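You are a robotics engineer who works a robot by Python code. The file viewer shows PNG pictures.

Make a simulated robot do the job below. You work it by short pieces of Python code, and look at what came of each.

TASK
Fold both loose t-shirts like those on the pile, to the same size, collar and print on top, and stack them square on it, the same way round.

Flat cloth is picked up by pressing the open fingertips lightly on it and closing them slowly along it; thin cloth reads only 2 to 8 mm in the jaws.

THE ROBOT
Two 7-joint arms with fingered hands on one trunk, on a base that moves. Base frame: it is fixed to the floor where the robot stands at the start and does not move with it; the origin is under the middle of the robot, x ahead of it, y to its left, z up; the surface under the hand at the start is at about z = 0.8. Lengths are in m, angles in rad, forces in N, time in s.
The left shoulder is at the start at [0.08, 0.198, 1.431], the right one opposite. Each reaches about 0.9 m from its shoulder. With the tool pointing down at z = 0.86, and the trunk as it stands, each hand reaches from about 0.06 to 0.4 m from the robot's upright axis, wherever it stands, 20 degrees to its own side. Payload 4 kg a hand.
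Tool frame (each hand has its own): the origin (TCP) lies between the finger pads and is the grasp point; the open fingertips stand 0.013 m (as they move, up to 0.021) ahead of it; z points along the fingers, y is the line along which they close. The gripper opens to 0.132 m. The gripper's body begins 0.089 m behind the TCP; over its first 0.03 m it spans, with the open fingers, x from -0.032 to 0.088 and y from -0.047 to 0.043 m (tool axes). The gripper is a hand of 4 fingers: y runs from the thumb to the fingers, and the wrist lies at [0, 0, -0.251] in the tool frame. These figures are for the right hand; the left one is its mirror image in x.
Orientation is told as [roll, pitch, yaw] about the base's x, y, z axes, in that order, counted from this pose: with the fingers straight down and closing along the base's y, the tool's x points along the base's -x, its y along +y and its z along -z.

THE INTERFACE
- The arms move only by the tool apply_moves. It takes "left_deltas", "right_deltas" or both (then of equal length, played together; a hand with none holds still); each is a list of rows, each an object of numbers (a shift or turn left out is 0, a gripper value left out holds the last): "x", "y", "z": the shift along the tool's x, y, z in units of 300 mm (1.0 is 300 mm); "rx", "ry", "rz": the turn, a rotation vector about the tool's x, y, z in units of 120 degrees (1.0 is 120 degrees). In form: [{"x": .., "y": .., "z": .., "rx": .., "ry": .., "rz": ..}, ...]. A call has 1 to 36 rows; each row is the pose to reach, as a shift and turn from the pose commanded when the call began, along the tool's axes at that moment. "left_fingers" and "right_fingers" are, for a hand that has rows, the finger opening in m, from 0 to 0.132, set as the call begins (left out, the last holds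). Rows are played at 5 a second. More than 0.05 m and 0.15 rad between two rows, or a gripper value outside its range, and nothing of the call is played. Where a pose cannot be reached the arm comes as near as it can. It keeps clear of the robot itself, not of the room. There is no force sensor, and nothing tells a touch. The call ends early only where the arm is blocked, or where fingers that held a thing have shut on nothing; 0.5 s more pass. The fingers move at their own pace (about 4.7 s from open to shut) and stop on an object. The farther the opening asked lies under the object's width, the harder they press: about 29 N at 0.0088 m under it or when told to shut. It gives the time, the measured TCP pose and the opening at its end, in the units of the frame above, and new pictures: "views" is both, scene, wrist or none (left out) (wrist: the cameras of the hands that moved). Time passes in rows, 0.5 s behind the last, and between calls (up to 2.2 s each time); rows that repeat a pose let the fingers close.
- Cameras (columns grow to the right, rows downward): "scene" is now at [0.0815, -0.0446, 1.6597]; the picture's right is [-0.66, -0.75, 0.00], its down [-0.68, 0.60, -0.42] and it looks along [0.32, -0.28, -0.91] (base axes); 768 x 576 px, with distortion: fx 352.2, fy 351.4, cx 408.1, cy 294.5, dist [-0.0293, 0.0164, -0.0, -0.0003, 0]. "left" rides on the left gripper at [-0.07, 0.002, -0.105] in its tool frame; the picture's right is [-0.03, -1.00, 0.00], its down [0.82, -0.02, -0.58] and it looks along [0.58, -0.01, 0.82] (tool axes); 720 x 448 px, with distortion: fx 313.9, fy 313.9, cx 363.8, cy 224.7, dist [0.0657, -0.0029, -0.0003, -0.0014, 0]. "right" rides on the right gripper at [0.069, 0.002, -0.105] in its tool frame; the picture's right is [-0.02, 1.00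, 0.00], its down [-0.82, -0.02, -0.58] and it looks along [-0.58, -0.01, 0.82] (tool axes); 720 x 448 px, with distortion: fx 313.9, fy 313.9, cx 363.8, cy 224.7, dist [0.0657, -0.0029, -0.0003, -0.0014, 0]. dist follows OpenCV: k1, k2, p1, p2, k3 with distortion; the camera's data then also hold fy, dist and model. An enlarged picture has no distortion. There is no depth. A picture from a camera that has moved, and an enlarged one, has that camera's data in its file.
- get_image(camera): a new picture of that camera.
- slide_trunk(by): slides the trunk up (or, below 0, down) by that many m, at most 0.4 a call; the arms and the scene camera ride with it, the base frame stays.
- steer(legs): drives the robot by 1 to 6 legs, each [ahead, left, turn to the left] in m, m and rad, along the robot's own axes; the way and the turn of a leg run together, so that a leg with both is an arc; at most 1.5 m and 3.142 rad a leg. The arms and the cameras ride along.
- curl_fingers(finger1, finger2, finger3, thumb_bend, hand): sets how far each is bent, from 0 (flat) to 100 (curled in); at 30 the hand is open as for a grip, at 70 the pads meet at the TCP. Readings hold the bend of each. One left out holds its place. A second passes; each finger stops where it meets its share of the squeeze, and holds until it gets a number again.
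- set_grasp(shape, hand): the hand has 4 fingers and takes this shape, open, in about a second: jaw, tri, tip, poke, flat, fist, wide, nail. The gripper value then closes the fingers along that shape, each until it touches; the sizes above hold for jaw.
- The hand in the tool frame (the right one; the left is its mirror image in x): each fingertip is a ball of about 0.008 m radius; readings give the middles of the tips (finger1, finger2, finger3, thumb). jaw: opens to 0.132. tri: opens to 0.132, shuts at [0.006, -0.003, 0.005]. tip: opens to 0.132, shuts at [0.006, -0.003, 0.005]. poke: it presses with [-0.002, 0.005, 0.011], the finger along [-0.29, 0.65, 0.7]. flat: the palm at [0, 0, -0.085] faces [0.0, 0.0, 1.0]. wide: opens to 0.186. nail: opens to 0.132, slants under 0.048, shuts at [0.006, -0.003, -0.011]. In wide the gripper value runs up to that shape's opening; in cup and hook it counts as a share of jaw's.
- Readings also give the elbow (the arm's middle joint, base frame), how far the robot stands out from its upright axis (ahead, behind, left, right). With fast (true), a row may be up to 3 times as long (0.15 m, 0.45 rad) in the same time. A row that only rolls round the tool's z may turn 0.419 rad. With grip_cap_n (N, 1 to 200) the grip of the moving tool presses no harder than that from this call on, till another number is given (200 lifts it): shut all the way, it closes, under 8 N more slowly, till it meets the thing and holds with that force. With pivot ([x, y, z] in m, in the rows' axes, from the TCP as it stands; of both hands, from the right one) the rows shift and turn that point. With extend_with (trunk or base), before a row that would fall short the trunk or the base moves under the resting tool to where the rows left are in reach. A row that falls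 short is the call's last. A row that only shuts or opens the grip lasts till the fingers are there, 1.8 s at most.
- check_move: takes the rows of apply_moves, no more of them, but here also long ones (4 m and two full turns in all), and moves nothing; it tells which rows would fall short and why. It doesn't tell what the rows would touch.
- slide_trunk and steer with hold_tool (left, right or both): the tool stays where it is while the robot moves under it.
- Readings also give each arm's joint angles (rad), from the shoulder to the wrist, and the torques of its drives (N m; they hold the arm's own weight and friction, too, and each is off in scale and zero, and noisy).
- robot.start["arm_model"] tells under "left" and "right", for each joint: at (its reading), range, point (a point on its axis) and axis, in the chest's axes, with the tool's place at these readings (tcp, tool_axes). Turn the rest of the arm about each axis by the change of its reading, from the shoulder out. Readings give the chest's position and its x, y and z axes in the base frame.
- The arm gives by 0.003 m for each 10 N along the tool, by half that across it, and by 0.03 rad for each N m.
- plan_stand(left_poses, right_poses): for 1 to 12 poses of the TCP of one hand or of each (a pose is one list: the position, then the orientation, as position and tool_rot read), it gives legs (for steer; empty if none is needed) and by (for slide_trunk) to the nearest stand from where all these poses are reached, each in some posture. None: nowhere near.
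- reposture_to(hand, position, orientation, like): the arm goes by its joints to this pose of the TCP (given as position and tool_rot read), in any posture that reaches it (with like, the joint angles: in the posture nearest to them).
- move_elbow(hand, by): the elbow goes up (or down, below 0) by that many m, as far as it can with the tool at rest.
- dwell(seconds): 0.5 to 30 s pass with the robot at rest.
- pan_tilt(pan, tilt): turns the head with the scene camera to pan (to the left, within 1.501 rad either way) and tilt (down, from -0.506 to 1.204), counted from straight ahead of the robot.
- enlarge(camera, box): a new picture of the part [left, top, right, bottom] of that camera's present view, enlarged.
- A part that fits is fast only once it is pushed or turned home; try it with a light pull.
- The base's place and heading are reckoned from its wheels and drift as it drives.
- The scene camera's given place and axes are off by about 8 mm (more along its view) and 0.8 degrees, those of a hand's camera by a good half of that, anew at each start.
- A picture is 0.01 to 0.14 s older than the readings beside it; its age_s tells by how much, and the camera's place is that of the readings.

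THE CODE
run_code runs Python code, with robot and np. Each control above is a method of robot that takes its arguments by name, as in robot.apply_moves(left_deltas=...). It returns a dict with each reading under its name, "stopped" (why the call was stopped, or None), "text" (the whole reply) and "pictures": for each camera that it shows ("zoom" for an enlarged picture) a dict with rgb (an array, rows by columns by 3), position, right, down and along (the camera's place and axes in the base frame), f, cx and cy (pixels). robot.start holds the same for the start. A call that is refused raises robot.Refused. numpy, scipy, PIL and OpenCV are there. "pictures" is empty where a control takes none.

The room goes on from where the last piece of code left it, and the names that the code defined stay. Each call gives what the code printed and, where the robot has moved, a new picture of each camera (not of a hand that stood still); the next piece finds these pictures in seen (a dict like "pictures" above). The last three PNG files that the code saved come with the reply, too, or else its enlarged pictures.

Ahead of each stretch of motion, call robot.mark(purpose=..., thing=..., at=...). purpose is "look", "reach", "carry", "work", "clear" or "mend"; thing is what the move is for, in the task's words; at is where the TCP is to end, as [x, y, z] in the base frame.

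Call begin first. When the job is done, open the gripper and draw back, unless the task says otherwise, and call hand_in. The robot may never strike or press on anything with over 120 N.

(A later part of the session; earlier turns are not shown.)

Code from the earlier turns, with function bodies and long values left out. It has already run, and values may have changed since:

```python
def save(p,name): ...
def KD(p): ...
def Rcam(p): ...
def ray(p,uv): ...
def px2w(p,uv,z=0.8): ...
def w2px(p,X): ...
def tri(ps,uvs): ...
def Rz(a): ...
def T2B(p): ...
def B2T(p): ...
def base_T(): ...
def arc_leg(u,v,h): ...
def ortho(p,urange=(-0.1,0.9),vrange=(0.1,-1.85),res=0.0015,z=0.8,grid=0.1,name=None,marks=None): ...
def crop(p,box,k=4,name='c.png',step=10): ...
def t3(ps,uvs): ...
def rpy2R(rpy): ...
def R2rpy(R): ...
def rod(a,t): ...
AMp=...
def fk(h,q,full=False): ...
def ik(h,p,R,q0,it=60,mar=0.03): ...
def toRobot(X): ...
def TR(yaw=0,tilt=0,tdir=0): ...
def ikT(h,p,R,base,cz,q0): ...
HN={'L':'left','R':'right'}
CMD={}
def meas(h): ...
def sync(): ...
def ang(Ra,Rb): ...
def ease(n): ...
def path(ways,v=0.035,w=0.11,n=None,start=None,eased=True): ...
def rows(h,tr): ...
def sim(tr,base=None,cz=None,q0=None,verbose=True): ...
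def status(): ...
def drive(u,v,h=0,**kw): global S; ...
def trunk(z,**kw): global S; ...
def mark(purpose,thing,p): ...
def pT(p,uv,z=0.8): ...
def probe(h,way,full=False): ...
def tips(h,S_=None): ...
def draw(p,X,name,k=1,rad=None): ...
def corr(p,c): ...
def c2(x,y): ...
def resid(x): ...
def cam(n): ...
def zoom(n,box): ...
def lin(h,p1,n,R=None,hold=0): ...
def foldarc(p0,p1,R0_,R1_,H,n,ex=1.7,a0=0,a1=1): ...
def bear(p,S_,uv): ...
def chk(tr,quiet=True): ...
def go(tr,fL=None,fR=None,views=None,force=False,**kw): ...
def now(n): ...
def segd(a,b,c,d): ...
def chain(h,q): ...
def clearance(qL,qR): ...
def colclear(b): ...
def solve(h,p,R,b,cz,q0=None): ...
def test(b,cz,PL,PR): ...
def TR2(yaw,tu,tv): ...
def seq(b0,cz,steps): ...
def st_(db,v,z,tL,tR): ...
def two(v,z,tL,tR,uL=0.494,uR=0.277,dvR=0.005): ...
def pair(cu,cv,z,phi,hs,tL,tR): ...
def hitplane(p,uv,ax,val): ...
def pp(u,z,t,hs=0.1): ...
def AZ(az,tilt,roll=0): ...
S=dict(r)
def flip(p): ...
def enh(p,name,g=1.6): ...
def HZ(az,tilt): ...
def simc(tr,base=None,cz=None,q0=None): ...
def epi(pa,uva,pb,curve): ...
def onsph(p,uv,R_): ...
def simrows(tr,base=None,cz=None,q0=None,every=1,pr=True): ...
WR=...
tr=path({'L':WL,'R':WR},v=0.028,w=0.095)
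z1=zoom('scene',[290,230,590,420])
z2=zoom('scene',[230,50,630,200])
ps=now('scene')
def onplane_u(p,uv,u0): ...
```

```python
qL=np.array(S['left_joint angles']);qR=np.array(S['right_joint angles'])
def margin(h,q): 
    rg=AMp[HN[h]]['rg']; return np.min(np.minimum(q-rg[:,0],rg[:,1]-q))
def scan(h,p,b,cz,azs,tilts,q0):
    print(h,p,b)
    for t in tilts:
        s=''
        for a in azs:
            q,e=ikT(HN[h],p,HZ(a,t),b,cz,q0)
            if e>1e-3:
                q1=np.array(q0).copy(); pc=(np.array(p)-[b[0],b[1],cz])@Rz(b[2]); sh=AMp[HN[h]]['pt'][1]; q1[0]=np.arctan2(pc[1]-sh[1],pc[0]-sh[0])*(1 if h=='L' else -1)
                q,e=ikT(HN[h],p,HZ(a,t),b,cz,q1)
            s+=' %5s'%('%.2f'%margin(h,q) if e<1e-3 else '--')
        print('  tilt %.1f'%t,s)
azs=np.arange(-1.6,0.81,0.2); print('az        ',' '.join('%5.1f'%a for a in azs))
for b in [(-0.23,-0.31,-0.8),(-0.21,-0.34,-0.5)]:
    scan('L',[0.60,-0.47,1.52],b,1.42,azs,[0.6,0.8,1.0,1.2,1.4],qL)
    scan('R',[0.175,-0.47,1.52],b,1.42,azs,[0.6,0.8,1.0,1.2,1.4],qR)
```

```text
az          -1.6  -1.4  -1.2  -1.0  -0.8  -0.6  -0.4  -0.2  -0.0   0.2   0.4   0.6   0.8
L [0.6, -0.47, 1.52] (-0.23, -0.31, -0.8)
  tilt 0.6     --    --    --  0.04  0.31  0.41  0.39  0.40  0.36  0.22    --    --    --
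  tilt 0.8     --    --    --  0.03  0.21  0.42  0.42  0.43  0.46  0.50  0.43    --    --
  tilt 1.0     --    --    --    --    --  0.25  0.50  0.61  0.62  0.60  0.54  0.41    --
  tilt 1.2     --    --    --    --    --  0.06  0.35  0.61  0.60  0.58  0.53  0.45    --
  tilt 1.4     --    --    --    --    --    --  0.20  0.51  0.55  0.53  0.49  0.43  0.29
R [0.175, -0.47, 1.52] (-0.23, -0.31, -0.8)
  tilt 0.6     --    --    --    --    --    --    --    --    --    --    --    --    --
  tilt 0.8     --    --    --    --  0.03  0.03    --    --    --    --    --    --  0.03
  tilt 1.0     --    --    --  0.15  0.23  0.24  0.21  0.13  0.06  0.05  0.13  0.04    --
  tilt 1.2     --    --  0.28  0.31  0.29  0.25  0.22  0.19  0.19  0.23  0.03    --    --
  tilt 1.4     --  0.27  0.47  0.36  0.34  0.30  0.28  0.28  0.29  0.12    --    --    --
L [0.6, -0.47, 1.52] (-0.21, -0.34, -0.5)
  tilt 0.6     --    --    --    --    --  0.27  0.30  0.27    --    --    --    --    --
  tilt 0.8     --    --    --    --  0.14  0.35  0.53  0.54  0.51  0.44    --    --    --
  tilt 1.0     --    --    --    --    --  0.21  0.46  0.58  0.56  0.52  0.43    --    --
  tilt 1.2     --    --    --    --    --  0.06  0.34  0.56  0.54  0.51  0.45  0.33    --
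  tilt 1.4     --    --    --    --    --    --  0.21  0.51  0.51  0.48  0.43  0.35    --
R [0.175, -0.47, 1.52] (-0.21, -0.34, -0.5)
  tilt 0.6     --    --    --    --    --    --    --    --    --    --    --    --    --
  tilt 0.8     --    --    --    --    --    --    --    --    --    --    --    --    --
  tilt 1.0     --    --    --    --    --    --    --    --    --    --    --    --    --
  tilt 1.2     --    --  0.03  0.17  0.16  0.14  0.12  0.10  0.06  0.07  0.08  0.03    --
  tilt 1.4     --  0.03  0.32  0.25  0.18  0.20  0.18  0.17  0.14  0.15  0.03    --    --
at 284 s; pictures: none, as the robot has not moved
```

```python
OFF=np.array([-0.018,0,0.005])
def pinchP(h): p,R=CMD[h]; return p+R@OFF
print(pinchP('L'),pinchP('R'),np.linalg.norm(pinchP('L')-pinchP('R')))
def hem(cu,cv,z,phi,oL,oR,sep=0.426):
    a=np.array([np.cos(phi),np.sin(phi),0]); c=np.array([cu,cv,z]); o=[]
    for s,t in ((1,oL),(-1,oR)):
        R=TR(*t); o.append((c+s*sep/2*a-R@OFF,R))
    return tuple(o)
def ways(W): return {'L':[w[0] for w in W],'R':[w[1] for w in W]}
def pinchsep(tr): return np.array([np.linalg.norm(a[0]+a[1]@OFF-b[0]-b[1]@OFF) for a,b in zip(tr['L'],tr['R'])])
def simbase(PL,PR,b0,b1,q,cz=1.42,n=10):
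    q=dict(q); em=0;c=9
    for t in np.linspace(0,1,n+1)[1:]:
        b=np.array(b0)+(np.array(b1)-b0)*t
        for h,P in (('L',PL),('R',PR)):
            q[h],e=ikT(HN[h],*P,b,cz,q[h]); em=max(em,e)
        c=min(c,clearance(q['L'],q['R']))
    print('hold steer err %.4f clr %.3f'%(em,c),q['L'].round(2),q['R'].round(2),'wrists(chest)',chain('L',q['L'])[3].round(2),chain('R',q['R'])[3].round(2)); return q
b1=(-0.23,-0.31,-0.8)
q1=simbase(CMD['L'],CMD['R'],base_T(),b1,{'L':qL,'R':qR})
W2=[hem(0.41,-0.36,1.57,1.05,(1.25,1.15,0.05),(1.05,1.25,-0.05)),
    hem(0.412,-0.39,1.555,0.5,(0.65,0.95,-0.2),(0.55,1.25,-0.05)),
    hem(0.414,-0.435,1.525,0.08,(0.2,0.85,-0.35),(0.15,1.25,-0.05)),
    hem(0.414,-0.51,1.45,0,(0.05,0.85,-0.42),(0.05,1.15,-0.1)),
    hem(0.414,-0.66,1.285,0,(0,0.95,-0.55),(0,0.9,-0.25))]
tr2=path(ways(W2),v=0.026,w=0.09)
o,q2=simrows(tr2,b1,1.42,q1,every=2); print(pinchsep(tr2).round(3))
```

```text
[ 0.4102 -0.1214  1.5687] [ 0.4147 -0.552   1.5684] 0.4306562581985573
hold steer err 0.0003 clr 0.193 [ 0.93  0.48  1.23  1.64  1.74  2.83 -1.3 ] [-0.66  1.02  0.85  0.69  2.82  1.56 -0.54] wrists(chest) [0.2  0.37 0.22] [0.47 0.11 0.23]
0 clr 0.194 sep 0.427 e 0.000 0.000 elL [-0.01  0.09  1.33] elR [ 0.08 -0.33  1.41] L [ 0.42 -0.14  1.57] R [ 0.4  -0.57  1.57] [ 0.9  0.5  1.2  1.6  1.8  2.8 -1.3] [-0.7  1.   0.9  0.7  2.8  1.6 -0.5]
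2 clr 0.195 sep 0.423 e 0.000 0.000 elL [0.   0.09 1.34] elR [ 0.07 -0.34  1.39] L [ 0.45 -0.15  1.57] R [ 0.37 -0.57  1.57] [ 0.9  0.6  1.1  1.6  1.9  2.8 -1.3] [-0.7  0.9  1.   0.8  2.7  1.7 -0.4]
4 clr 0.195 sep 0.422 e 0.000 0.000 elL [0.01 0.1  1.35] elR [ 0.06 -0.34  1.38] L [ 0.48 -0.17  1.57] R [ 0.33 -0.57  1.57] [ 0.9  0.7  1.   1.5  2.   2.7 -1.4] [-0.7  0.7  1.1  0.9  2.7  1.8 -0.3]
6 clr 0.194 sep 0.426 e 0.000 0.000 elL [0.03 0.1  1.36] elR [ 0.04 -0.35  1.36] L [ 0.51 -0.19  1.57] R [ 0.3  -0.56  1.56] [ 0.9  0.8  0.9  1.4  2.1  2.7 -1.5] [-0.7  0.6  1.2  1.   2.6  1.9 -0.2]
8 clr 0.186 sep 0.427 e 0.000 0.000 elL [0.04 0.1  1.38] elR [ 0.03 -0.35  1.35] L [ 0.54 -0.22  1.56] R [ 0.26 -0.55  1.56] [ 0.8  0.9  0.8  1.3  2.2  2.6 -1.6] [-0.7  0.5  1.3  1.1  2.5  2.  -0. ]
10 clr 0.168 sep 0.425 e 0.000 0.000 elL [0.06 0.1  1.39] elR [ 0.01 -0.35  1.33] L [ 0.57 -0.26  1.55] R [ 0.23 -0.52  1.55] [ 0.8  1.   0.8  1.2  2.2  2.5 -1.7] [-0.8  0.4  1.4  1.2  2.4  2.1  0.1]
12 clr 0.148 sep 0.421 e 0.000 0.000 elL [0.08 0.09 1.41] elR [-0.01 -0.34  1.32] L [ 0.59 -0.31  1.55] R [ 0.21 -0.49  1.54] [ 0.7  1.1  0.7  1.1  2.3  2.5 -1.8] [-0.9  0.3  1.4  1.3  2.3  2.2  0.3]
14 clr 0.120 sep 0.419 e 0.000 0.000 elL [0.11 0.06 1.42] elR [-0.04 -0.34  1.31] L [ 0.61 -0.38  1.53] R [ 0.2  -0.47  1.52] [ 0.6  1.2  0.6  1.   2.3  2.4 -1.8] [-1.   0.2  1.4  1.4  2.1  2.2  0.5]
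16 clr 0.087 sep 0.420 e 0.000 0.000 elL [0.12 0.04 1.42] elR [-0.05 -0.34  1.29] L [ 0.61 -0.44  1.51] R [ 0.19 -0.46  1.5 ] [ 0.5  1.2  0.5  0.9  2.4  2.3 -1.9] [-1.   0.2  1.4  1.5  2.1  2.2  0.6]
18 clr 0.086 sep 0.421 e 0.000 0.000 elL [0.14 0.02 1.39] elR [-0.04 -0.36  1.26] L [ 0.61 -0.48  1.47] R [ 0.19 -0.49  1.46] [ 0.4  1.1  0.5  1.   2.4  2.2 -1.9] [-0.9  0.1  1.3  1.5  2.2  2.2  0.7]
20 clr 0.093 sep 0.422 e 0.000 0.000 elL [0.14 0.   1.36] elR [-0.03 -0.38  1.24] L [ 0.61 -0.53  1.43] R [ 0.19 -0.52  1.42] [ 0.4  1.   0.4  1.   2.4  2.1 -1.8] [-0.8  0.   1.3  1.6  2.2  2.2  0.7]
22 clr 0.103 sep 0.423 e 0.000 0.000 elL [ 0.15 -0.02  1.33] elR [-0.03 -0.4   1.22] L [ 0.61 -0.57  1.39] R [ 0.19 -0.56  1.38] [ 0.3  1.   0.4  1.1  2.5  1.9 -1.7] [-0.7 -0.1  1.2  1.6  2.3  2.2  0.6]
24 clr 0.116 sep 0.424 e 0.000 0.000 elL [ 0.15 -0.03  1.31] elR [-0.03 -0.42  1.21] L [ 0.61 -0.6   1.35] R [ 0.19 -0.59  1.34] [ 0.3  1.   0.3  1.1  2.6  1.8 -1.6] [-0.6 -0.1  1.2  1.7  2.4  2.2  0.6]
26 clr 0.126 sep 0.425 e 0.000 0.000 elL [ 0.14 -0.04  1.29] elR [-0.03 -0.43  1.2 ] L [ 0.61 -0.63  1.31] R [ 0.19 -0.62  1.31] [ 0.2  0.9  0.3  1.1  2.6  1.6 -1.5] [-0.5 -0.1  1.1  1.6  2.4  2.2  0.6]
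28 clr 0.135 sep 0.425 e 0.000 0.000 elL [ 0.14 -0.05  1.28] elR [-0.03 -0.44  1.19] L [ 0.61 -0.65  1.29] R [ 0.19 -0.65  1.29] [ 0.2  0.9  0.2  1.1  2.7  1.5 -1.4] [-0.5 -0.1  1.1  1.6  2.5  2.1  0.6]
[0.428 0.425 0.423 0.422 0.422 0.424 0.426 0.428 0.428 0.427 0.427 0.427 0.425 0.423 0.424 0.426 0.426 0.426 0.426 0.426 0.426 0.426 0.426 0.426
 0.426 0.426 0.426 0.426 0.426 0.426]
at 284 s; pictures: none, as the robot has not moved
```

```python
def rel(P,b,cz):
    """pose P in T with virtual base b, chest cz -> equivalent pose in T for the real base"""
    b0=base_T(); cz0=S['chest position'][2]; Q=Rz(b0[2]-b[2])
    return (Q@(np.array(P[0])-[b[0],b[1],cz])+[b0[0],b0[1],cz0],Q@P[1])
def chkseq(steps,show=True):
    tr={'L':[rel(s[2][0],s[0],s[1]) for s in steps],'R':[rel(s[2][1],s[0],s[1]) for s in steps]}
    r=robot.check_move(**{HN[h]+'_deltas':rows(h,tr[h]) for h in tr})
    print('\n'.join(l for l in r['text'].split('\n') if 'fingertips at' not in l)[:1500])
    q={'L':np.array(S['left_joint angles']),'R':np.array(S['right_joint angles'])}
    for i,s in enumerate(steps):
        E={}
        for h,P in zip('LR',s[2]): q[h],E[h]=ikT(HN[h],*P,s[0],s[1],q[h])
        if show: print(i+1,np.round(s[0],2),'v %.2f z %.2f'%(s[2][0][0][1],s[2][0][0][2]),'e %.3f %.3f clr %.3f mar %.2f %.2f'%(E['L'],E['R'],clearance(q['L'],q['R']),margin('L',q['L']),margin('R',q['R'])),'Rwrist',chain('R',q['R'])[3].round(2),q['L'].round(1),q['R'].round(1))
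def lerpb(a,b,n): return [tuple(np.array(a)+(np.array(b)-a)*t) for t in np.linspace(0,1,n+1)[1:]]
b0=tuple(base_T()); b1=(-0.23,-0.31,-0.68)
cur=(CMD['L'],CMD['R'])
st=[(b,1.42,cur) for b in lerpb(b0,b1,4)]
W2=[hem(0.41,-0.36,1.57,1.05,(1.25,1.15,0.05),(1.05,1.25,-0.05)),
    hem(0.412,-0.39,1.555,0.5,(0.65,0.95,-0.2),(0.55,1.25,-0.05)),
    hem(0.414,-0.435,1.525,0.08,(0.2,0.85,-0.35),(0.15,1.25,-0.05)),
    hem(0.414,-0.51,1.45,0,(0.05,0.9,-0.42),(0.05,1.12,-0.1)),
    hem(0.414,-0.65,1.29,0,(0,1.05,-0.5),(0,0.75,-0.25))]
st+=[(b1,1.42,w) for w in W2]
# free steer -0.28, trunk -0.13
W3=hem(0.414,-0.93,1.16,0,(0,1.05,-0.5),(0,0.75,-0.25)); b2=(-0.23,-0.59,-0.68); b3=(-0.16,-0.77,-0.85)
st+=[(b,1.29,W3) for b in lerpb(b2,b3,3)]
W4=[hem(0.414,-1.03,1.06,0,(0,0.85,-0.5),(0,0.55,-0.1)),hem(0.414,-1.15,0.93,0,(0,0.8,-0.55),(0,0.3,0.2)),hem(0.414,-1.25,0.825,0,(0,0.85,-0.6),(0,0.2,1.2))]
st+=[(b3,1.29,w) for w in W4]
chkseq(st)
```

```text
left hand would fall short: row 15 (row 15: the arm is stretched; short by 0.045 m and 0.017 rad; the last pose is in reach with the trunk moved by -0.1 m; with extend_with the robot looks for a place from which the rows are in reach)
1 [-0.22 -0.34 -0.18] v -0.14 z 1.57 e 0.000 0.000 clr 0.257 mar 0.26 0.31 Rwrist [ 0.42 -0.16  0.23] [ 0.   0.8  0.7  1.8  1.6  2.6 -1.1] [-0.1  0.5  1.3  1.   2.5  2.  -0.7]
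2 [-0.22 -0.33 -0.34] v -0.14 z 1.57 e 0.000 0.000 clr 0.258 mar 0.13 0.25 Rwrist [ 0.45 -0.1   0.23] [ 0.2  0.7  0.8  1.8  1.5  2.7 -1.3] [-0.3  0.7  1.2  0.9  2.6  1.9 -0.6]
3 [-0.23 -0.32 -0.51] v -0.14 z 1.57 e 0.000 0.000 clr 0.244 mar 0.03 0.17 Rwrist [ 0.47 -0.03  0.23] [ 0.4  0.7  1.   1.7  1.5  2.8 -1.3] [-0.4  0.8  1.1  0.8  2.7  1.8 -0.6]
4 [-0.23 -0.31 -0.68] v -0.14 z 1.57 e 0.000 0.000 clr 0.219 mar 0.04 0.09 Rwrist [0.48 0.05 0.23] [ 0.7  0.5  1.1  1.7  1.6  2.8 -1.3] [-0.6  0.9  0.9  0.8  2.8  1.6 -0.6]
5 [-0.23 -0.31 -0.68] v -0.19 z 1.57 e 0.000 0.000 clr 0.217 mar 0.20 0.33 Rwrist [ 0.37 -0.    0.22] [ 0.7  0.9  0.8  1.5  2.   2.7 -1.5] [-0.6  0.5  1.3  1.   2.5  2.  -0.2]
6 [-0.23 -0.31 -0.68] v -0.30 z 1.55 e 0.000 0.000 clr 0.176 mar 0.39 0.17 Rwrist [ 0.27 -0.01  0.2 ] [ 0.6  1.2  0.6  1.2  2.2  2.5 -1.7] [-0.8  0.3  1.5  1.3  2.2  2.2  0.2]
7 [-0.23 -0.31 -0.68] v -0.42 z 1.52 e 0.000 0.000 clr 0.094 mar 0.51 0.21 Rwrist [0.23 0.01 0.17] [ 0.4  1.3  0.4  1.   2.4  2.3 -1.9] [-0.9  0.1  1.4  1.5  2.   2.3  0.6]
8 [-0.23 -0.31 -0.68] v -0.51 z 1.44 e 0.000 0.000 clr 0.095 mar 0.41 0.26 Rwrist [ 0.26 -0.02  0.13] [ 0.2  1.1  0.3  1.1  2.5  2.  -1.8] [-0.8 -0.   1.4  1.6  2.1  2.3  0.6]
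9 [-0.23 -0.31 -0.68] v -0.65 z 1.28 e 0.000 0.000 clr 0.132 mar 0.21 0.35 Rwrist [ 0.38 -0.08  0.05] [ 0.   1.   0.1  1.1  2.6  1.3 -1.3] [-0.4 -0.2  1.3  1.5  2.3  2.4  0.4]
10 [-0.21 -0.65 -0.74] v -0.93 z 1.15 e 0.000 0.000 clr 0.124 mar 0.22 0.29 Rwrist [ 0.33 -0.02  0.05] [ 0.2  0.7  0.2  1.4  2.6  1.5 -1.5] [-0.6 -0.3  1.4  1.5  2.1  2.4  0.4]
11 [-0.18 -0.71 -0.79] v -0.93 z 1.15 e 0.000 0.000 clr 0.115 mar 0.20 0.24 Rwrist [0.27 0.02 0.05] [ 0.3  0.6  0.3  1.6  2.7  1.7 -1.6] [-0.8 -0.3  1.4  1.6  2.   2.5  0.5]
12 [-0.16 -0.77 -0.85] v -0.93 z 1.15 e 0.000 0.000 clr 0.082 mar 0.16 0.20 Rwrist [0.21 0.06 0.05] [ 0.5  0.4  0.3  1.8  2.7  1.9 -1.8] [-1.1 -0.4  1.5  1.6  1.8  2.5  0.6]
13 [-0.16 -0.77 -0.85] v -1.03 z 1.05 e 0.000 0.000 clr 0.120 mar 0.29 0.40 Rwrist [ 0.33 -0.   -0.02] [ 0.3  0.5  0.2  1.6  2.6  1.7 -1.6] [-0.7 -0.4  1.2  1.6  2.2  2.5  0.5]
14 [-0.16 -0.77 -0.85] v -1.15 z 0.92 e 0.000 0.000 clr 0.168 mar 0.19 0.40 Rwrist [ 0.47 -0.06 -0.12] [ 0.1  0.7 -0.   1.1  2.7  1.2 -1.2] [-0.3 -0.1  1.   1.2  2.5  2.4  0.3]
15 [-0.16 -0.77 -0.85] v -1.25 z 0.82 e 0.041 0.000 clr 0.191 mar 0.08 0.27 Rwrist [ 0.61 -0.1  -0.22] [ 0.   0.9 -0.1  0.5  2.8  0.6 -0.8] [-0.2  0.4  0.6  0.6  2.6  2.1  0.2]
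at 284 s; pictures: scene
```

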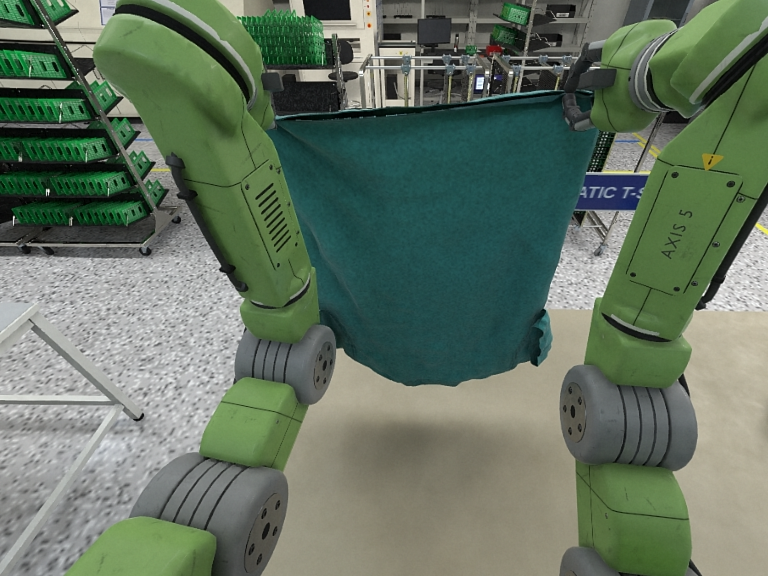

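```python
mark('carry','teal t-shirt: lay it flat on the table, face down',[0.19,-0.65,1.29])
pl,pr=pinchP('L'),pinchP('R')
r=drive(*b1,hold_tool='both')
status(); print(pinchP('L')-pl,pinchP('R')-pr,np.linalg.norm(pinchP('L')-pinchP('R')))
```

```text
t 290.4 base [-0.231 -0.31  -0.681] chest 1.4207 stopped None
L [ 0.4135 -0.1453  1.5694] err [0. 0. 0.] 0.000 w 0.0 tipz [0.006, 0.006, 0.0051, 0.0063] q [0.714, 0.555, 1.133, 1.677, 1.6, 2.875, -1.361]
R [ 0.4099 -0.5744  1.5698] err [0. 0. 0.] 0.000 w 0.0 tipz [0.0055, 0.0061, 0.0062, 0.0056] q [-0.562, 0.935, 0.922, 0.78, 2.749, 1.667, -0.562]
[ 0.0038 -0.0053 -0.0006] [ 0.0001 -0.0045 -0.0003] 0.429773787970519
at 291 s; pictures: scene, right, left
```

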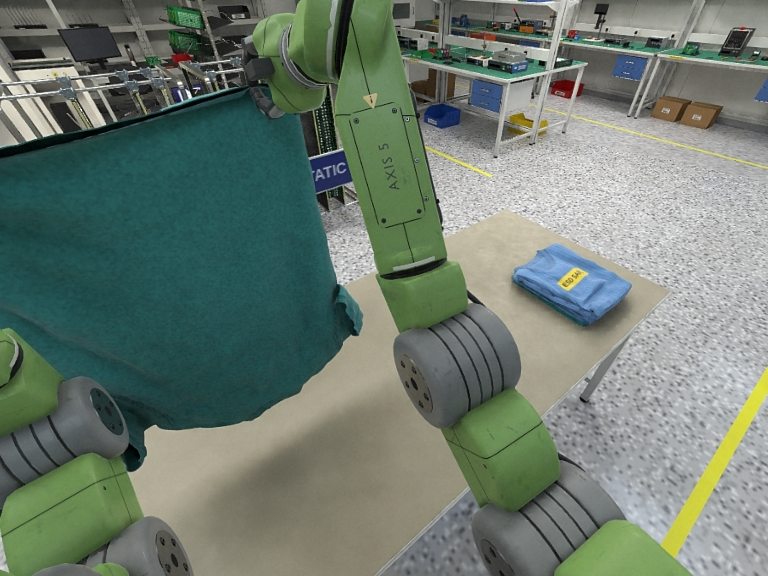

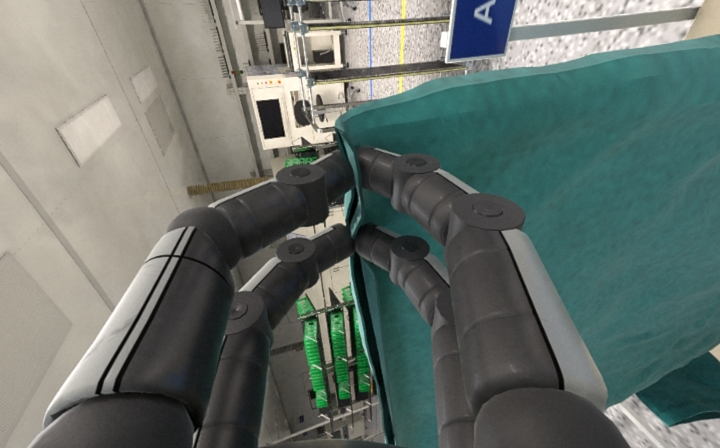

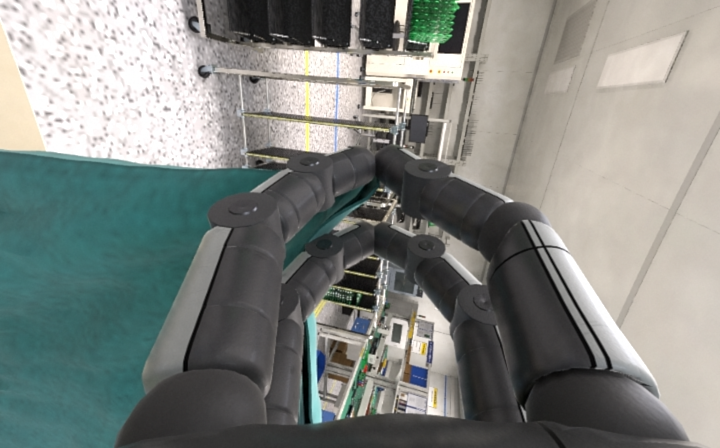

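```python
W2=[hem(0.412,-0.362,1.57,1.05,(1.25,1.15,0.05),(1.05,1.25,-0.05)),
    hem(0.412,-0.39,1.56,0.5,(0.65,0.95,-0.2),(0.55,1.25,-0.05),0.424),
    hem(0.414,-0.43,1.535,0.05,(0.2,0.85,-0.35),(0.15,1.25,-0.05),0.423),
    hem(0.414,-0.51,1.46,0,(0.05,0.9,-0.42),(0.05,1.12,-0.1),0.423),
    hem(0.414,-0.655,1.295,0,(0,1.03,-0.5),(0,0.75,-0.25),0.423)]
tr2=path(ways(W2),v=0.024,w=0.08); print(len(tr2['L']),pinchsep(tr2).max()); simc(tr2)
r=go(tr2); status()
```

```text
33 0.4275571148769715
n 33 err L 0.000 R 0.000 dq 0.07 0.10 clear 0.079 maxsep 0.427 [ 0.04  1.01  0.04  1.09  2.64  1.32 -1.31] [-0.37 -0.09  1.25  1.49  2.25  2.44  0.35]
t 299.9 base [-0.231 -0.31  -0.681] chest 1.4214 stopped None
L [ 0.6103 -0.6576  1.2853] err [-0.1 -1.   1.3] 0.003 w 0.0008 tipz [0.0034, 0.0047, 0.0043, 0.0053] q [0.047, 0.904, 0.244, 0.993, 2.637, 1.316, -1.306]
R [ 0.1847 -0.6552  1.2869] err [-1.1  0.2  0.1] 0.004 w 0.0 tipz [0.0055, 0.0061, 0.0042, 0.0048] q [-0.382, -0.08, 1.215, 1.538, 2.217, 2.473, 0.332]
at 300 s; pictures: scene, right, left
```

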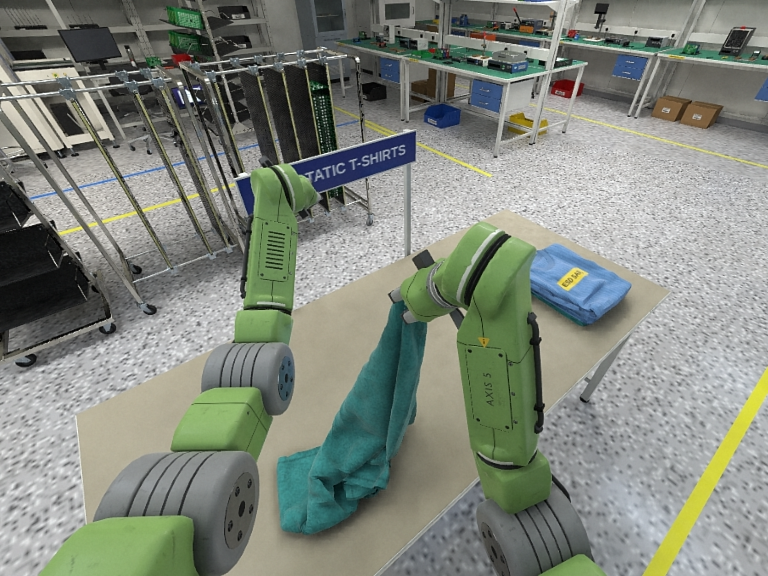

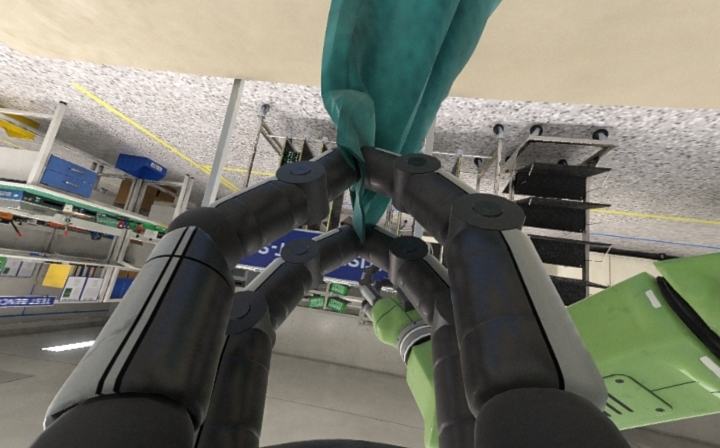

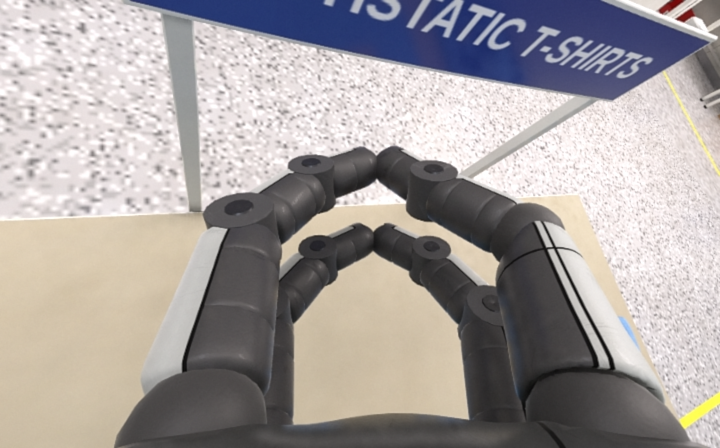

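```python
z1=zoom('scene',[250,290,470,550]); enh(z1,'/tmp/z1.png')
z2=zoom('scene',[270,410,430,545]); enh(z2,'/tmp/z2.png')
z3=zoom('right',[280,0,520,260]); enh(z3,'/tmp/z3.png')
```

```text
at 304 s; pictures: z1.png, z2.png, z3.png
```

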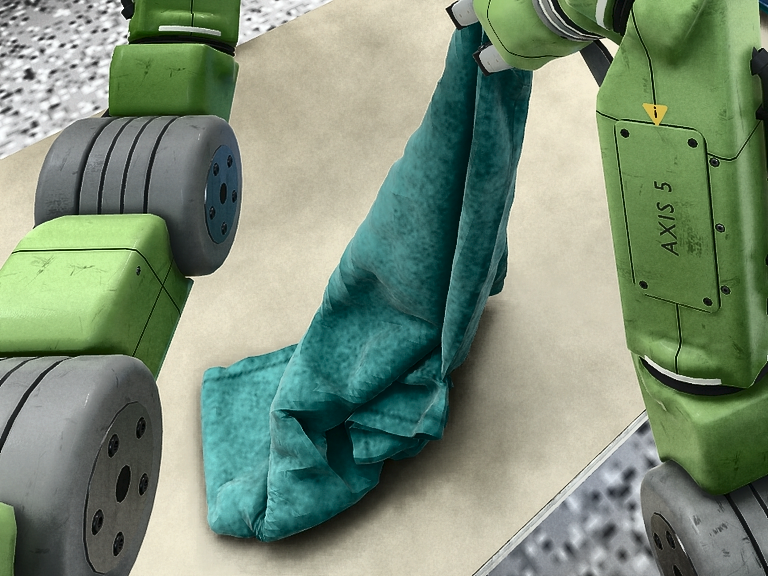

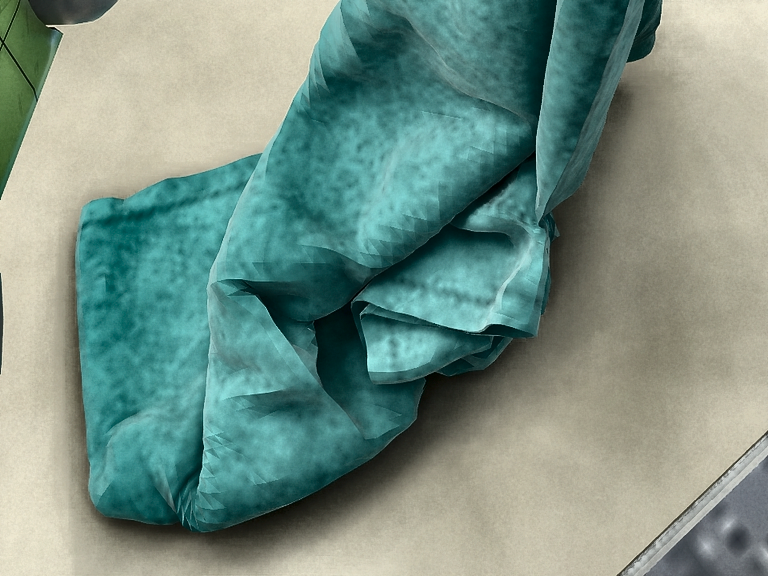

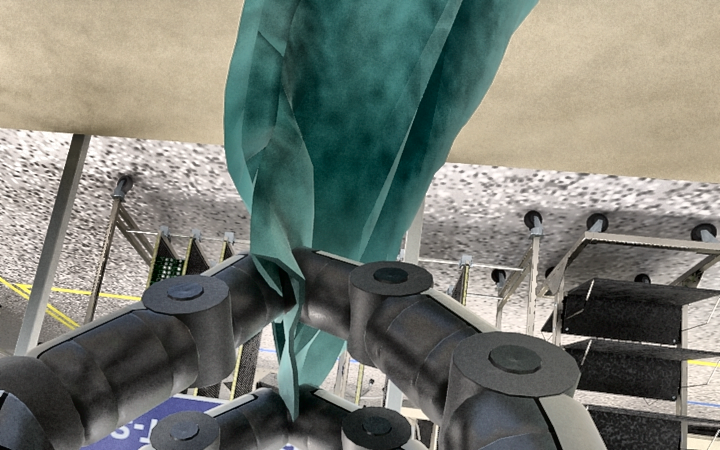

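```python
Pt=([0.50,-0.665,1.09],TR(0.0,0.33,-0.7))
tr=path({'L':[Pt],'R':[CMD['R']]},v=0.035,w=0.11); simc(tr)
mark('mend','teal t-shirt: take the slipped hem corner again',Pt[0])
r=go({'L':tr['L']},fL=0.09); status()
```

```text
n 7 err L 0.000 R 0.000 dq 0.11 0.02 clear 0.107 maxsep 0.414 [-0.02  1.18  0.    0.5   2.66  1.62 -1.35] [-0.37 -0.07  1.2   1.52  2.23  2.47  0.33]
t 306.6 base [-0.231 -0.31  -0.681] chest 1.4214 stopped None
L [ 0.4999 -0.6662  1.0909] err [-0.1 -1.2  0.9] 0.004 w 0.0912 tipz [0.0044, 0.0045, 0.005, 0.0049] q [-0.014, 1.115, 0.068, 0.548, 2.63, 1.681, -1.377]
R [ 0.1848 -0.6553  1.2868] err [-0.9  0.   0. ] 0.004 w 0.0 tipz [0.0055, 0.0061, 0.0042, 0.0048] q [-0.382, -0.079, 1.213, 1.536, 2.217, 2.473, 0.332]
at 307 s; pictures: scene, left
```

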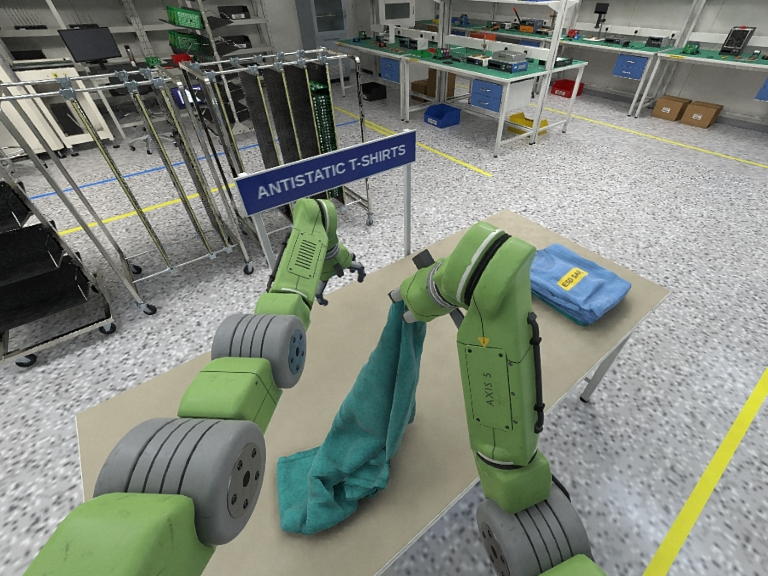

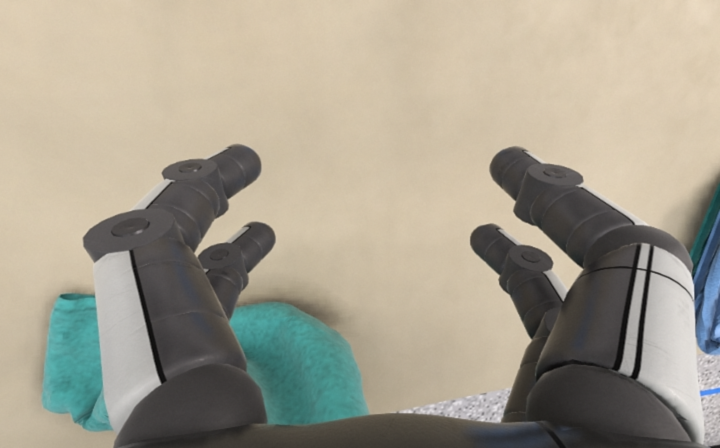

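```python
z1=zoom('left',[200,270,440,430]); enh(z1,'/tmp/z1.png')
z2=zoom('scene',[370,300,450,470]); enh(z2,'/tmp/z2.png')
pl=now('left'); ps=now('scene')
print(B2T(np.array(pl['position'])))
for uv in [(290,302),(330,322),(355,350),(368,410),(240,305)]:
    print(uv,[np.ravel(pT(pl,uv,z))[:2].round(3).tolist() for z in (0.8,0.85,0.9,1.0)])
for uv in [(414,422),(418,380),(425,325),(390,480),(330,440),(280,460),(283,530),(305,533)]:
    print(uv,[np.ravel(pT(ps,uv,z))[:2].round(3).tolist() for z in (0.8,0.85,0.9,1.0)])
```

```text
[ 0.5428 -0.6385  1.2094]
(290, 302) [[0.27, -0.609], [0.303, -0.613], [0.336, -0.617], [0.403, -0.624]]
(330, 322) [[0.224, -0.666], [0.263, -0.663], [0.302, -0.659], [0.38, -0.653]]
(355, 350) [[0.161, -0.705], [0.208, -0.697], [0.254, -0.688], [0.348, -0.672]]
(368, 410) [[0.023, -0.726], [0.087, -0.715], [0.15, -0.704], [0.277, -0.683]]
(240, 305) [[0.276, -0.541], [0.308, -0.553], [0.341, -0.565], [0.406, -0.589]]
(414, 422) [[0.205, -0.681], [0.186, -0.665], [0.167, -0.648], [0.128, -0.616]]
(418, 380) [[0.299, -0.772], [0.275, -0.75], [0.25, -0.729], [0.201, -0.686]]
(425, 325) [[0.451, -0.927], [0.418, -0.897], [0.385, -0.866], [0.318, -0.806]]
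(390, 480) [[0.127, -0.545], [0.112, -0.537], [0.097, -0.528], [0.068, -0.511]]
(330, 440) [[0.3, -0.481], [0.275, -0.476], [0.25, -0.471], [0.201, -0.461]]
(280, 460) [[0.331, -0.36], [0.305, -0.362], [0.278, -0.363], [0.225, -0.367]]
(283, 530) [[0.187, -0.304], [0.169, -0.309], [0.15, -0.314], [0.114, -0.324]]
(305, 533) [[0.153, -0.339], [0.136, -0.342], [0.12, -0.345], [0.087, -0.351]]
at 307 s; pictures: z1.png, z2.png
```

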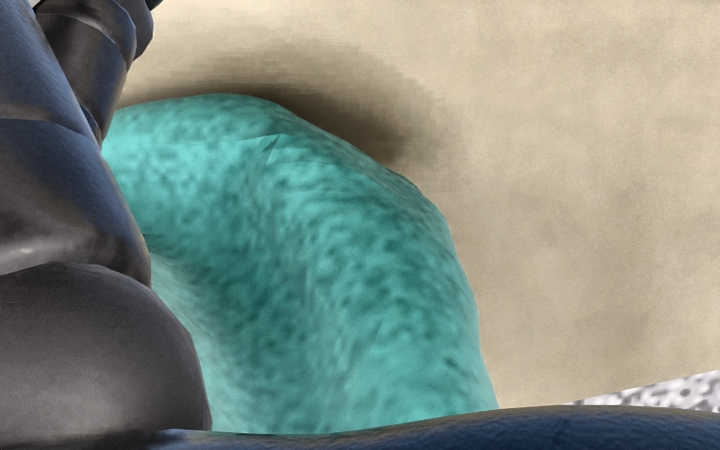

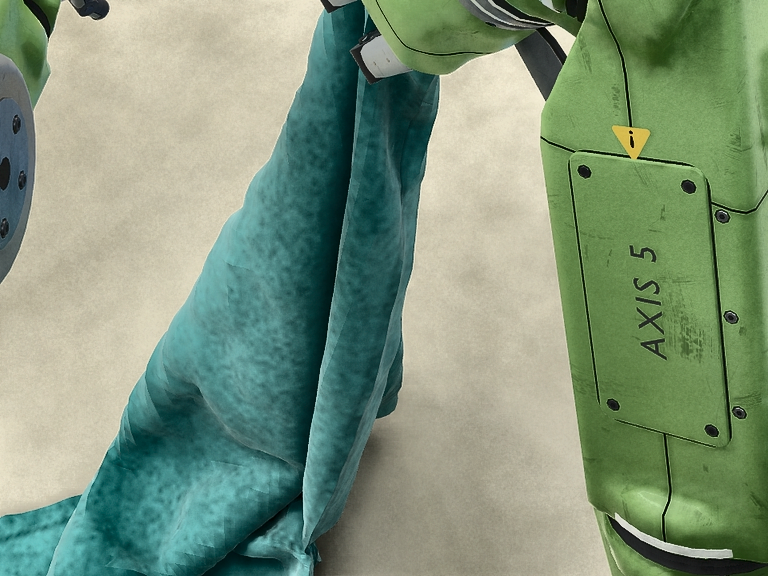

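```python
WR=[([0.29,-0.69,1.325],TR(0,0.8,-0.3)),([0.41,-0.72,1.315],TR(0,0.8,-0.3)),([0.425,-0.73,1.235],TR(0,0.7,-0.3)),([0.29,-0.735,1.11],TR(0,0.45,-0.3)),([0.10,-0.74,0.985],TR(0,0.2,-0.3))]
WL=[([0.545,-0.53,1.10],TR(0,0.3,-0.5)),([0.555,-0.44,1.10],TR(0,0.25,-0.4)),([0.555,-0.43,1.09],TR(0,0.25,-0.4)),([0.55,-0.46,1.07],TR(0,0.25,-0.45)),([0.53,-0.54,1.05],TR(0,0.25,-0.55))]
tr=path({'L':WL,'R':WR},v=0.028,w=0.1); o,q=simrows(tr,every=3); print(o[:,0].min(),len(o)); chk(tr,False)
```

```text
0 clr 0.114 sep 0.371 e 0.000 0.000 elL [ 0.17 -0.11  1.32] elR [ 0.   -0.45  1.22] L [ 0.51 -0.65  1.09] R [ 0.2  -0.66  1.29] [ 0.   1.1  0.1  0.5  2.6  1.7 -1.4] [-0.4 -0.   1.2  1.5  2.2  2.5  0.3]
3 clr 0.144 sep 0.375 e 0.000 0.000 elL [ 0.16 -0.08  1.3 ] elR [ 0.03 -0.43  1.24] L [ 0.53 -0.59  1.1 ] R [ 0.24 -0.67  1.32] [ 0.1  1.   0.2  0.6  2.6  1.8 -1.6] [-0.4  0.2  1.1  1.4  2.3  2.4  0.4]
6 clr 0.173 sep 0.375 e 0.000 0.000 elL [ 0.14 -0.05  1.28] elR [ 0.07 -0.42  1.27] L [ 0.55 -0.52  1.1 ] R [ 0.3  -0.69  1.32] [ 0.2  0.9  0.3  0.7  2.5  1.9 -1.7] [-0.4  0.4  0.9  1.2  2.4  2.2  0.5]
9 clr 0.206 sep 0.380 e 0.000 0.000 elL [ 0.12 -0.03  1.27] elR [ 0.12 -0.39  1.31] L [ 0.55 -0.45  1.1 ] R [ 0.4  -0.72  1.32] [ 0.3  0.8  0.4  0.8  2.4  2.1 -1.9] [-0.4  0.8  0.6  0.9  2.6  1.8  0.7]
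12 clr 0.221 sep 0.358 e 0.000 0.000 elL [ 0.11 -0.02  1.26] elR [ 0.13 -0.39  1.31] L [ 0.56 -0.43  1.09] R [ 0.42 -0.73  1.24] [ 0.3  0.7  0.4  0.8  2.4  2.1 -1.9] [-0.4  0.9  0.4  0.8  2.6  1.6  0.8]
15 clr 0.239 sep 0.355 e 0.000 0.000 elL [ 0.11 -0.03  1.26] elR [ 0.11 -0.41  1.27] L [ 0.55 -0.44  1.08] R [ 0.37 -0.73  1.16] [ 0.3  0.7  0.4  0.8  2.5  2.  -1.9] [-0.4  0.7  0.5  0.9  2.6  1.8  0.7]
18 clr 0.258 sep 0.385 e 0.000 0.000 elL [ 0.12 -0.03  1.26] elR [ 0.06 -0.44  1.21] L [ 0.55 -0.46  1.07] R [ 0.28 -0.74  1.1 ] [ 0.3  0.8  0.3  0.8  2.5  2.  -1.8] [-0.3  0.4  0.7  1.   2.5  2.   0.5]
21 clr 0.269 sep 0.417 e 0.000 0.000 elL [ 0.13 -0.04  1.26] elR [ 0.02 -0.46  1.18] L [ 0.54 -0.49  1.06] R [ 0.21 -0.74  1.05] [ 0.2  0.8  0.3  0.7  2.5  1.9 -1.7] [-0.2  0.2  0.7  1.2  2.5  2.1  0.4]
24 clr 0.275 sep 0.451 e 0.000 0.000 elL [ 0.13 -0.06  1.27] elR [-0.01 -0.48  1.16] L [ 0.54 -0.52  1.05] R [ 0.15 -0.74  1.01] [ 0.2  0.9  0.2  0.7  2.6  1.9 -1.7] [-0.2 -0.   0.8  1.2  2.4  2.2  0.3]
27 clr 0.275 sep 0.479 e 0.000 0.000 elL [ 0.14 -0.07  1.27] elR [-0.04 -0.49  1.15] L [ 0.53 -0.54  1.05] R [ 0.1  -0.74  0.98] [ 0.2  0.9  0.2  0.7  2.6  1.8 -1.6] [-0.1 -0.1  0.8  1.3  2.4  2.2  0.2]
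0.11407983002658453 28
every row is in reach
at 307 s; pictures: scene
```

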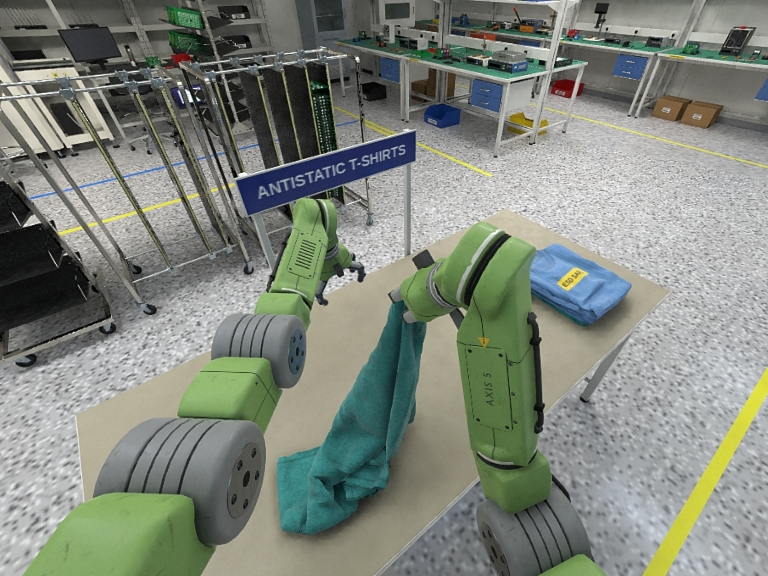

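```python
tr=path({'L':WL[:2],'R':[WR[0],([0.42,-0.725,1.31],TR(0,0.8,-0.3))]},v=0.026,w=0.1)
mark('mend','teal t-shirt: lay the slipped hem corner open on the table',WR[-1][0])
r=go(tr); status()
z2=zoom('scene',[270,270,470,520]); enh(z2,'/tmp/z2.png')
```

```text
t 310.5 base [-0.231 -0.31  -0.681] chest 1.4209 stopped None
L [ 0.5549 -0.4416  1.1009] err [-0.1 -1.6  0.9] 0.003 w 0.0912 tipz [0.0044, 0.0045, 0.005, 0.0049] q [0.318, 0.756, 0.354, 0.878, 2.402, 2.152, -1.948]
R [ 0.4202 -0.7246  1.3098] err [ 0.2  0.4 -0.2] 0.004 w 0.0 tipz [0.0055, 0.0061, 0.0042, 0.0038] q [-0.405, 0.873, 0.545, 0.836, 2.59, 1.745, 0.747]
at 311 s; pictures: scene, right, left, z2.png
```

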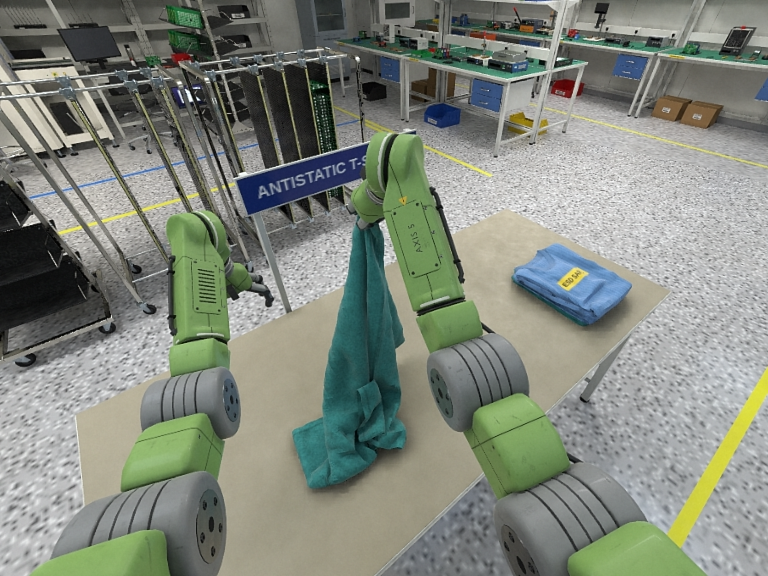

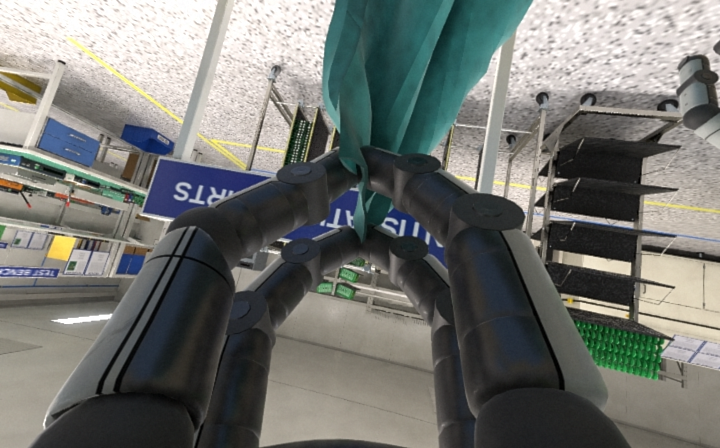

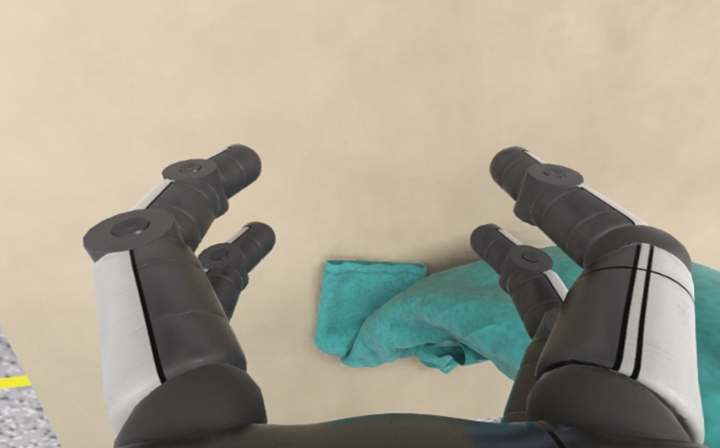

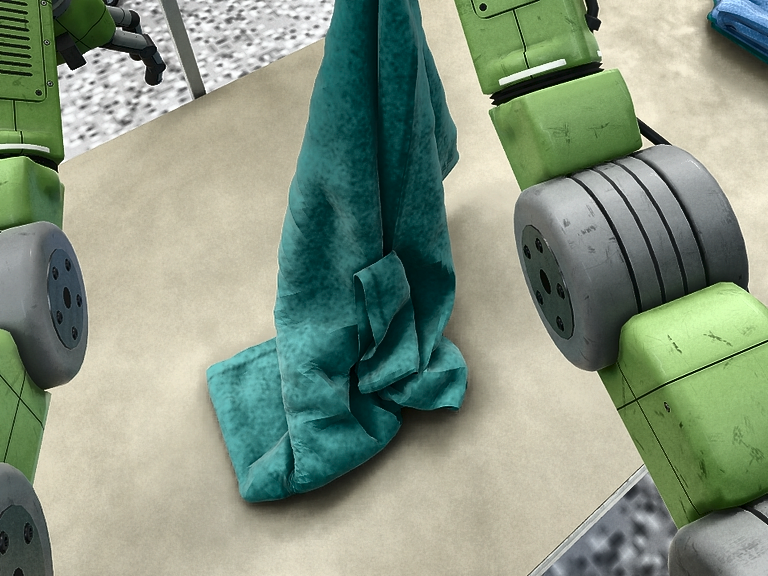

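```python
z2=zoom('scene',[350,250,440,370]); enh(z2,'/tmp/z2.png')
z3=zoom('scene',[335,205,415,290]); enh(z3,'/tmp/z3.png')
ps=now('scene')
for uv in [(404,340),(397,348),(402,325)]:
    print(uv,[np.ravel(pT(ps,uv,z))[:2].round(3).tolist() for z in (0.8,0.85,0.88,0.92,1.0)])
print(pinchP('R'))
```

```text
(404, 340) [[0.444, -0.831], [0.411, -0.806], [0.391, -0.791], [0.365, -0.771], [0.313, -0.732]]
(397, 348) [[0.432, -0.794], [0.4, -0.771], [0.38, -0.757], [0.355, -0.739], [0.304, -0.703]]
(402, 325) [[0.499, -0.865], [0.463, -0.839], [0.442, -0.823], [0.413, -0.801], [0.356, -0.758]]
[ 0.4364 -0.7245  1.3189]
at 313 s; pictures: z2.png, z3.png
```

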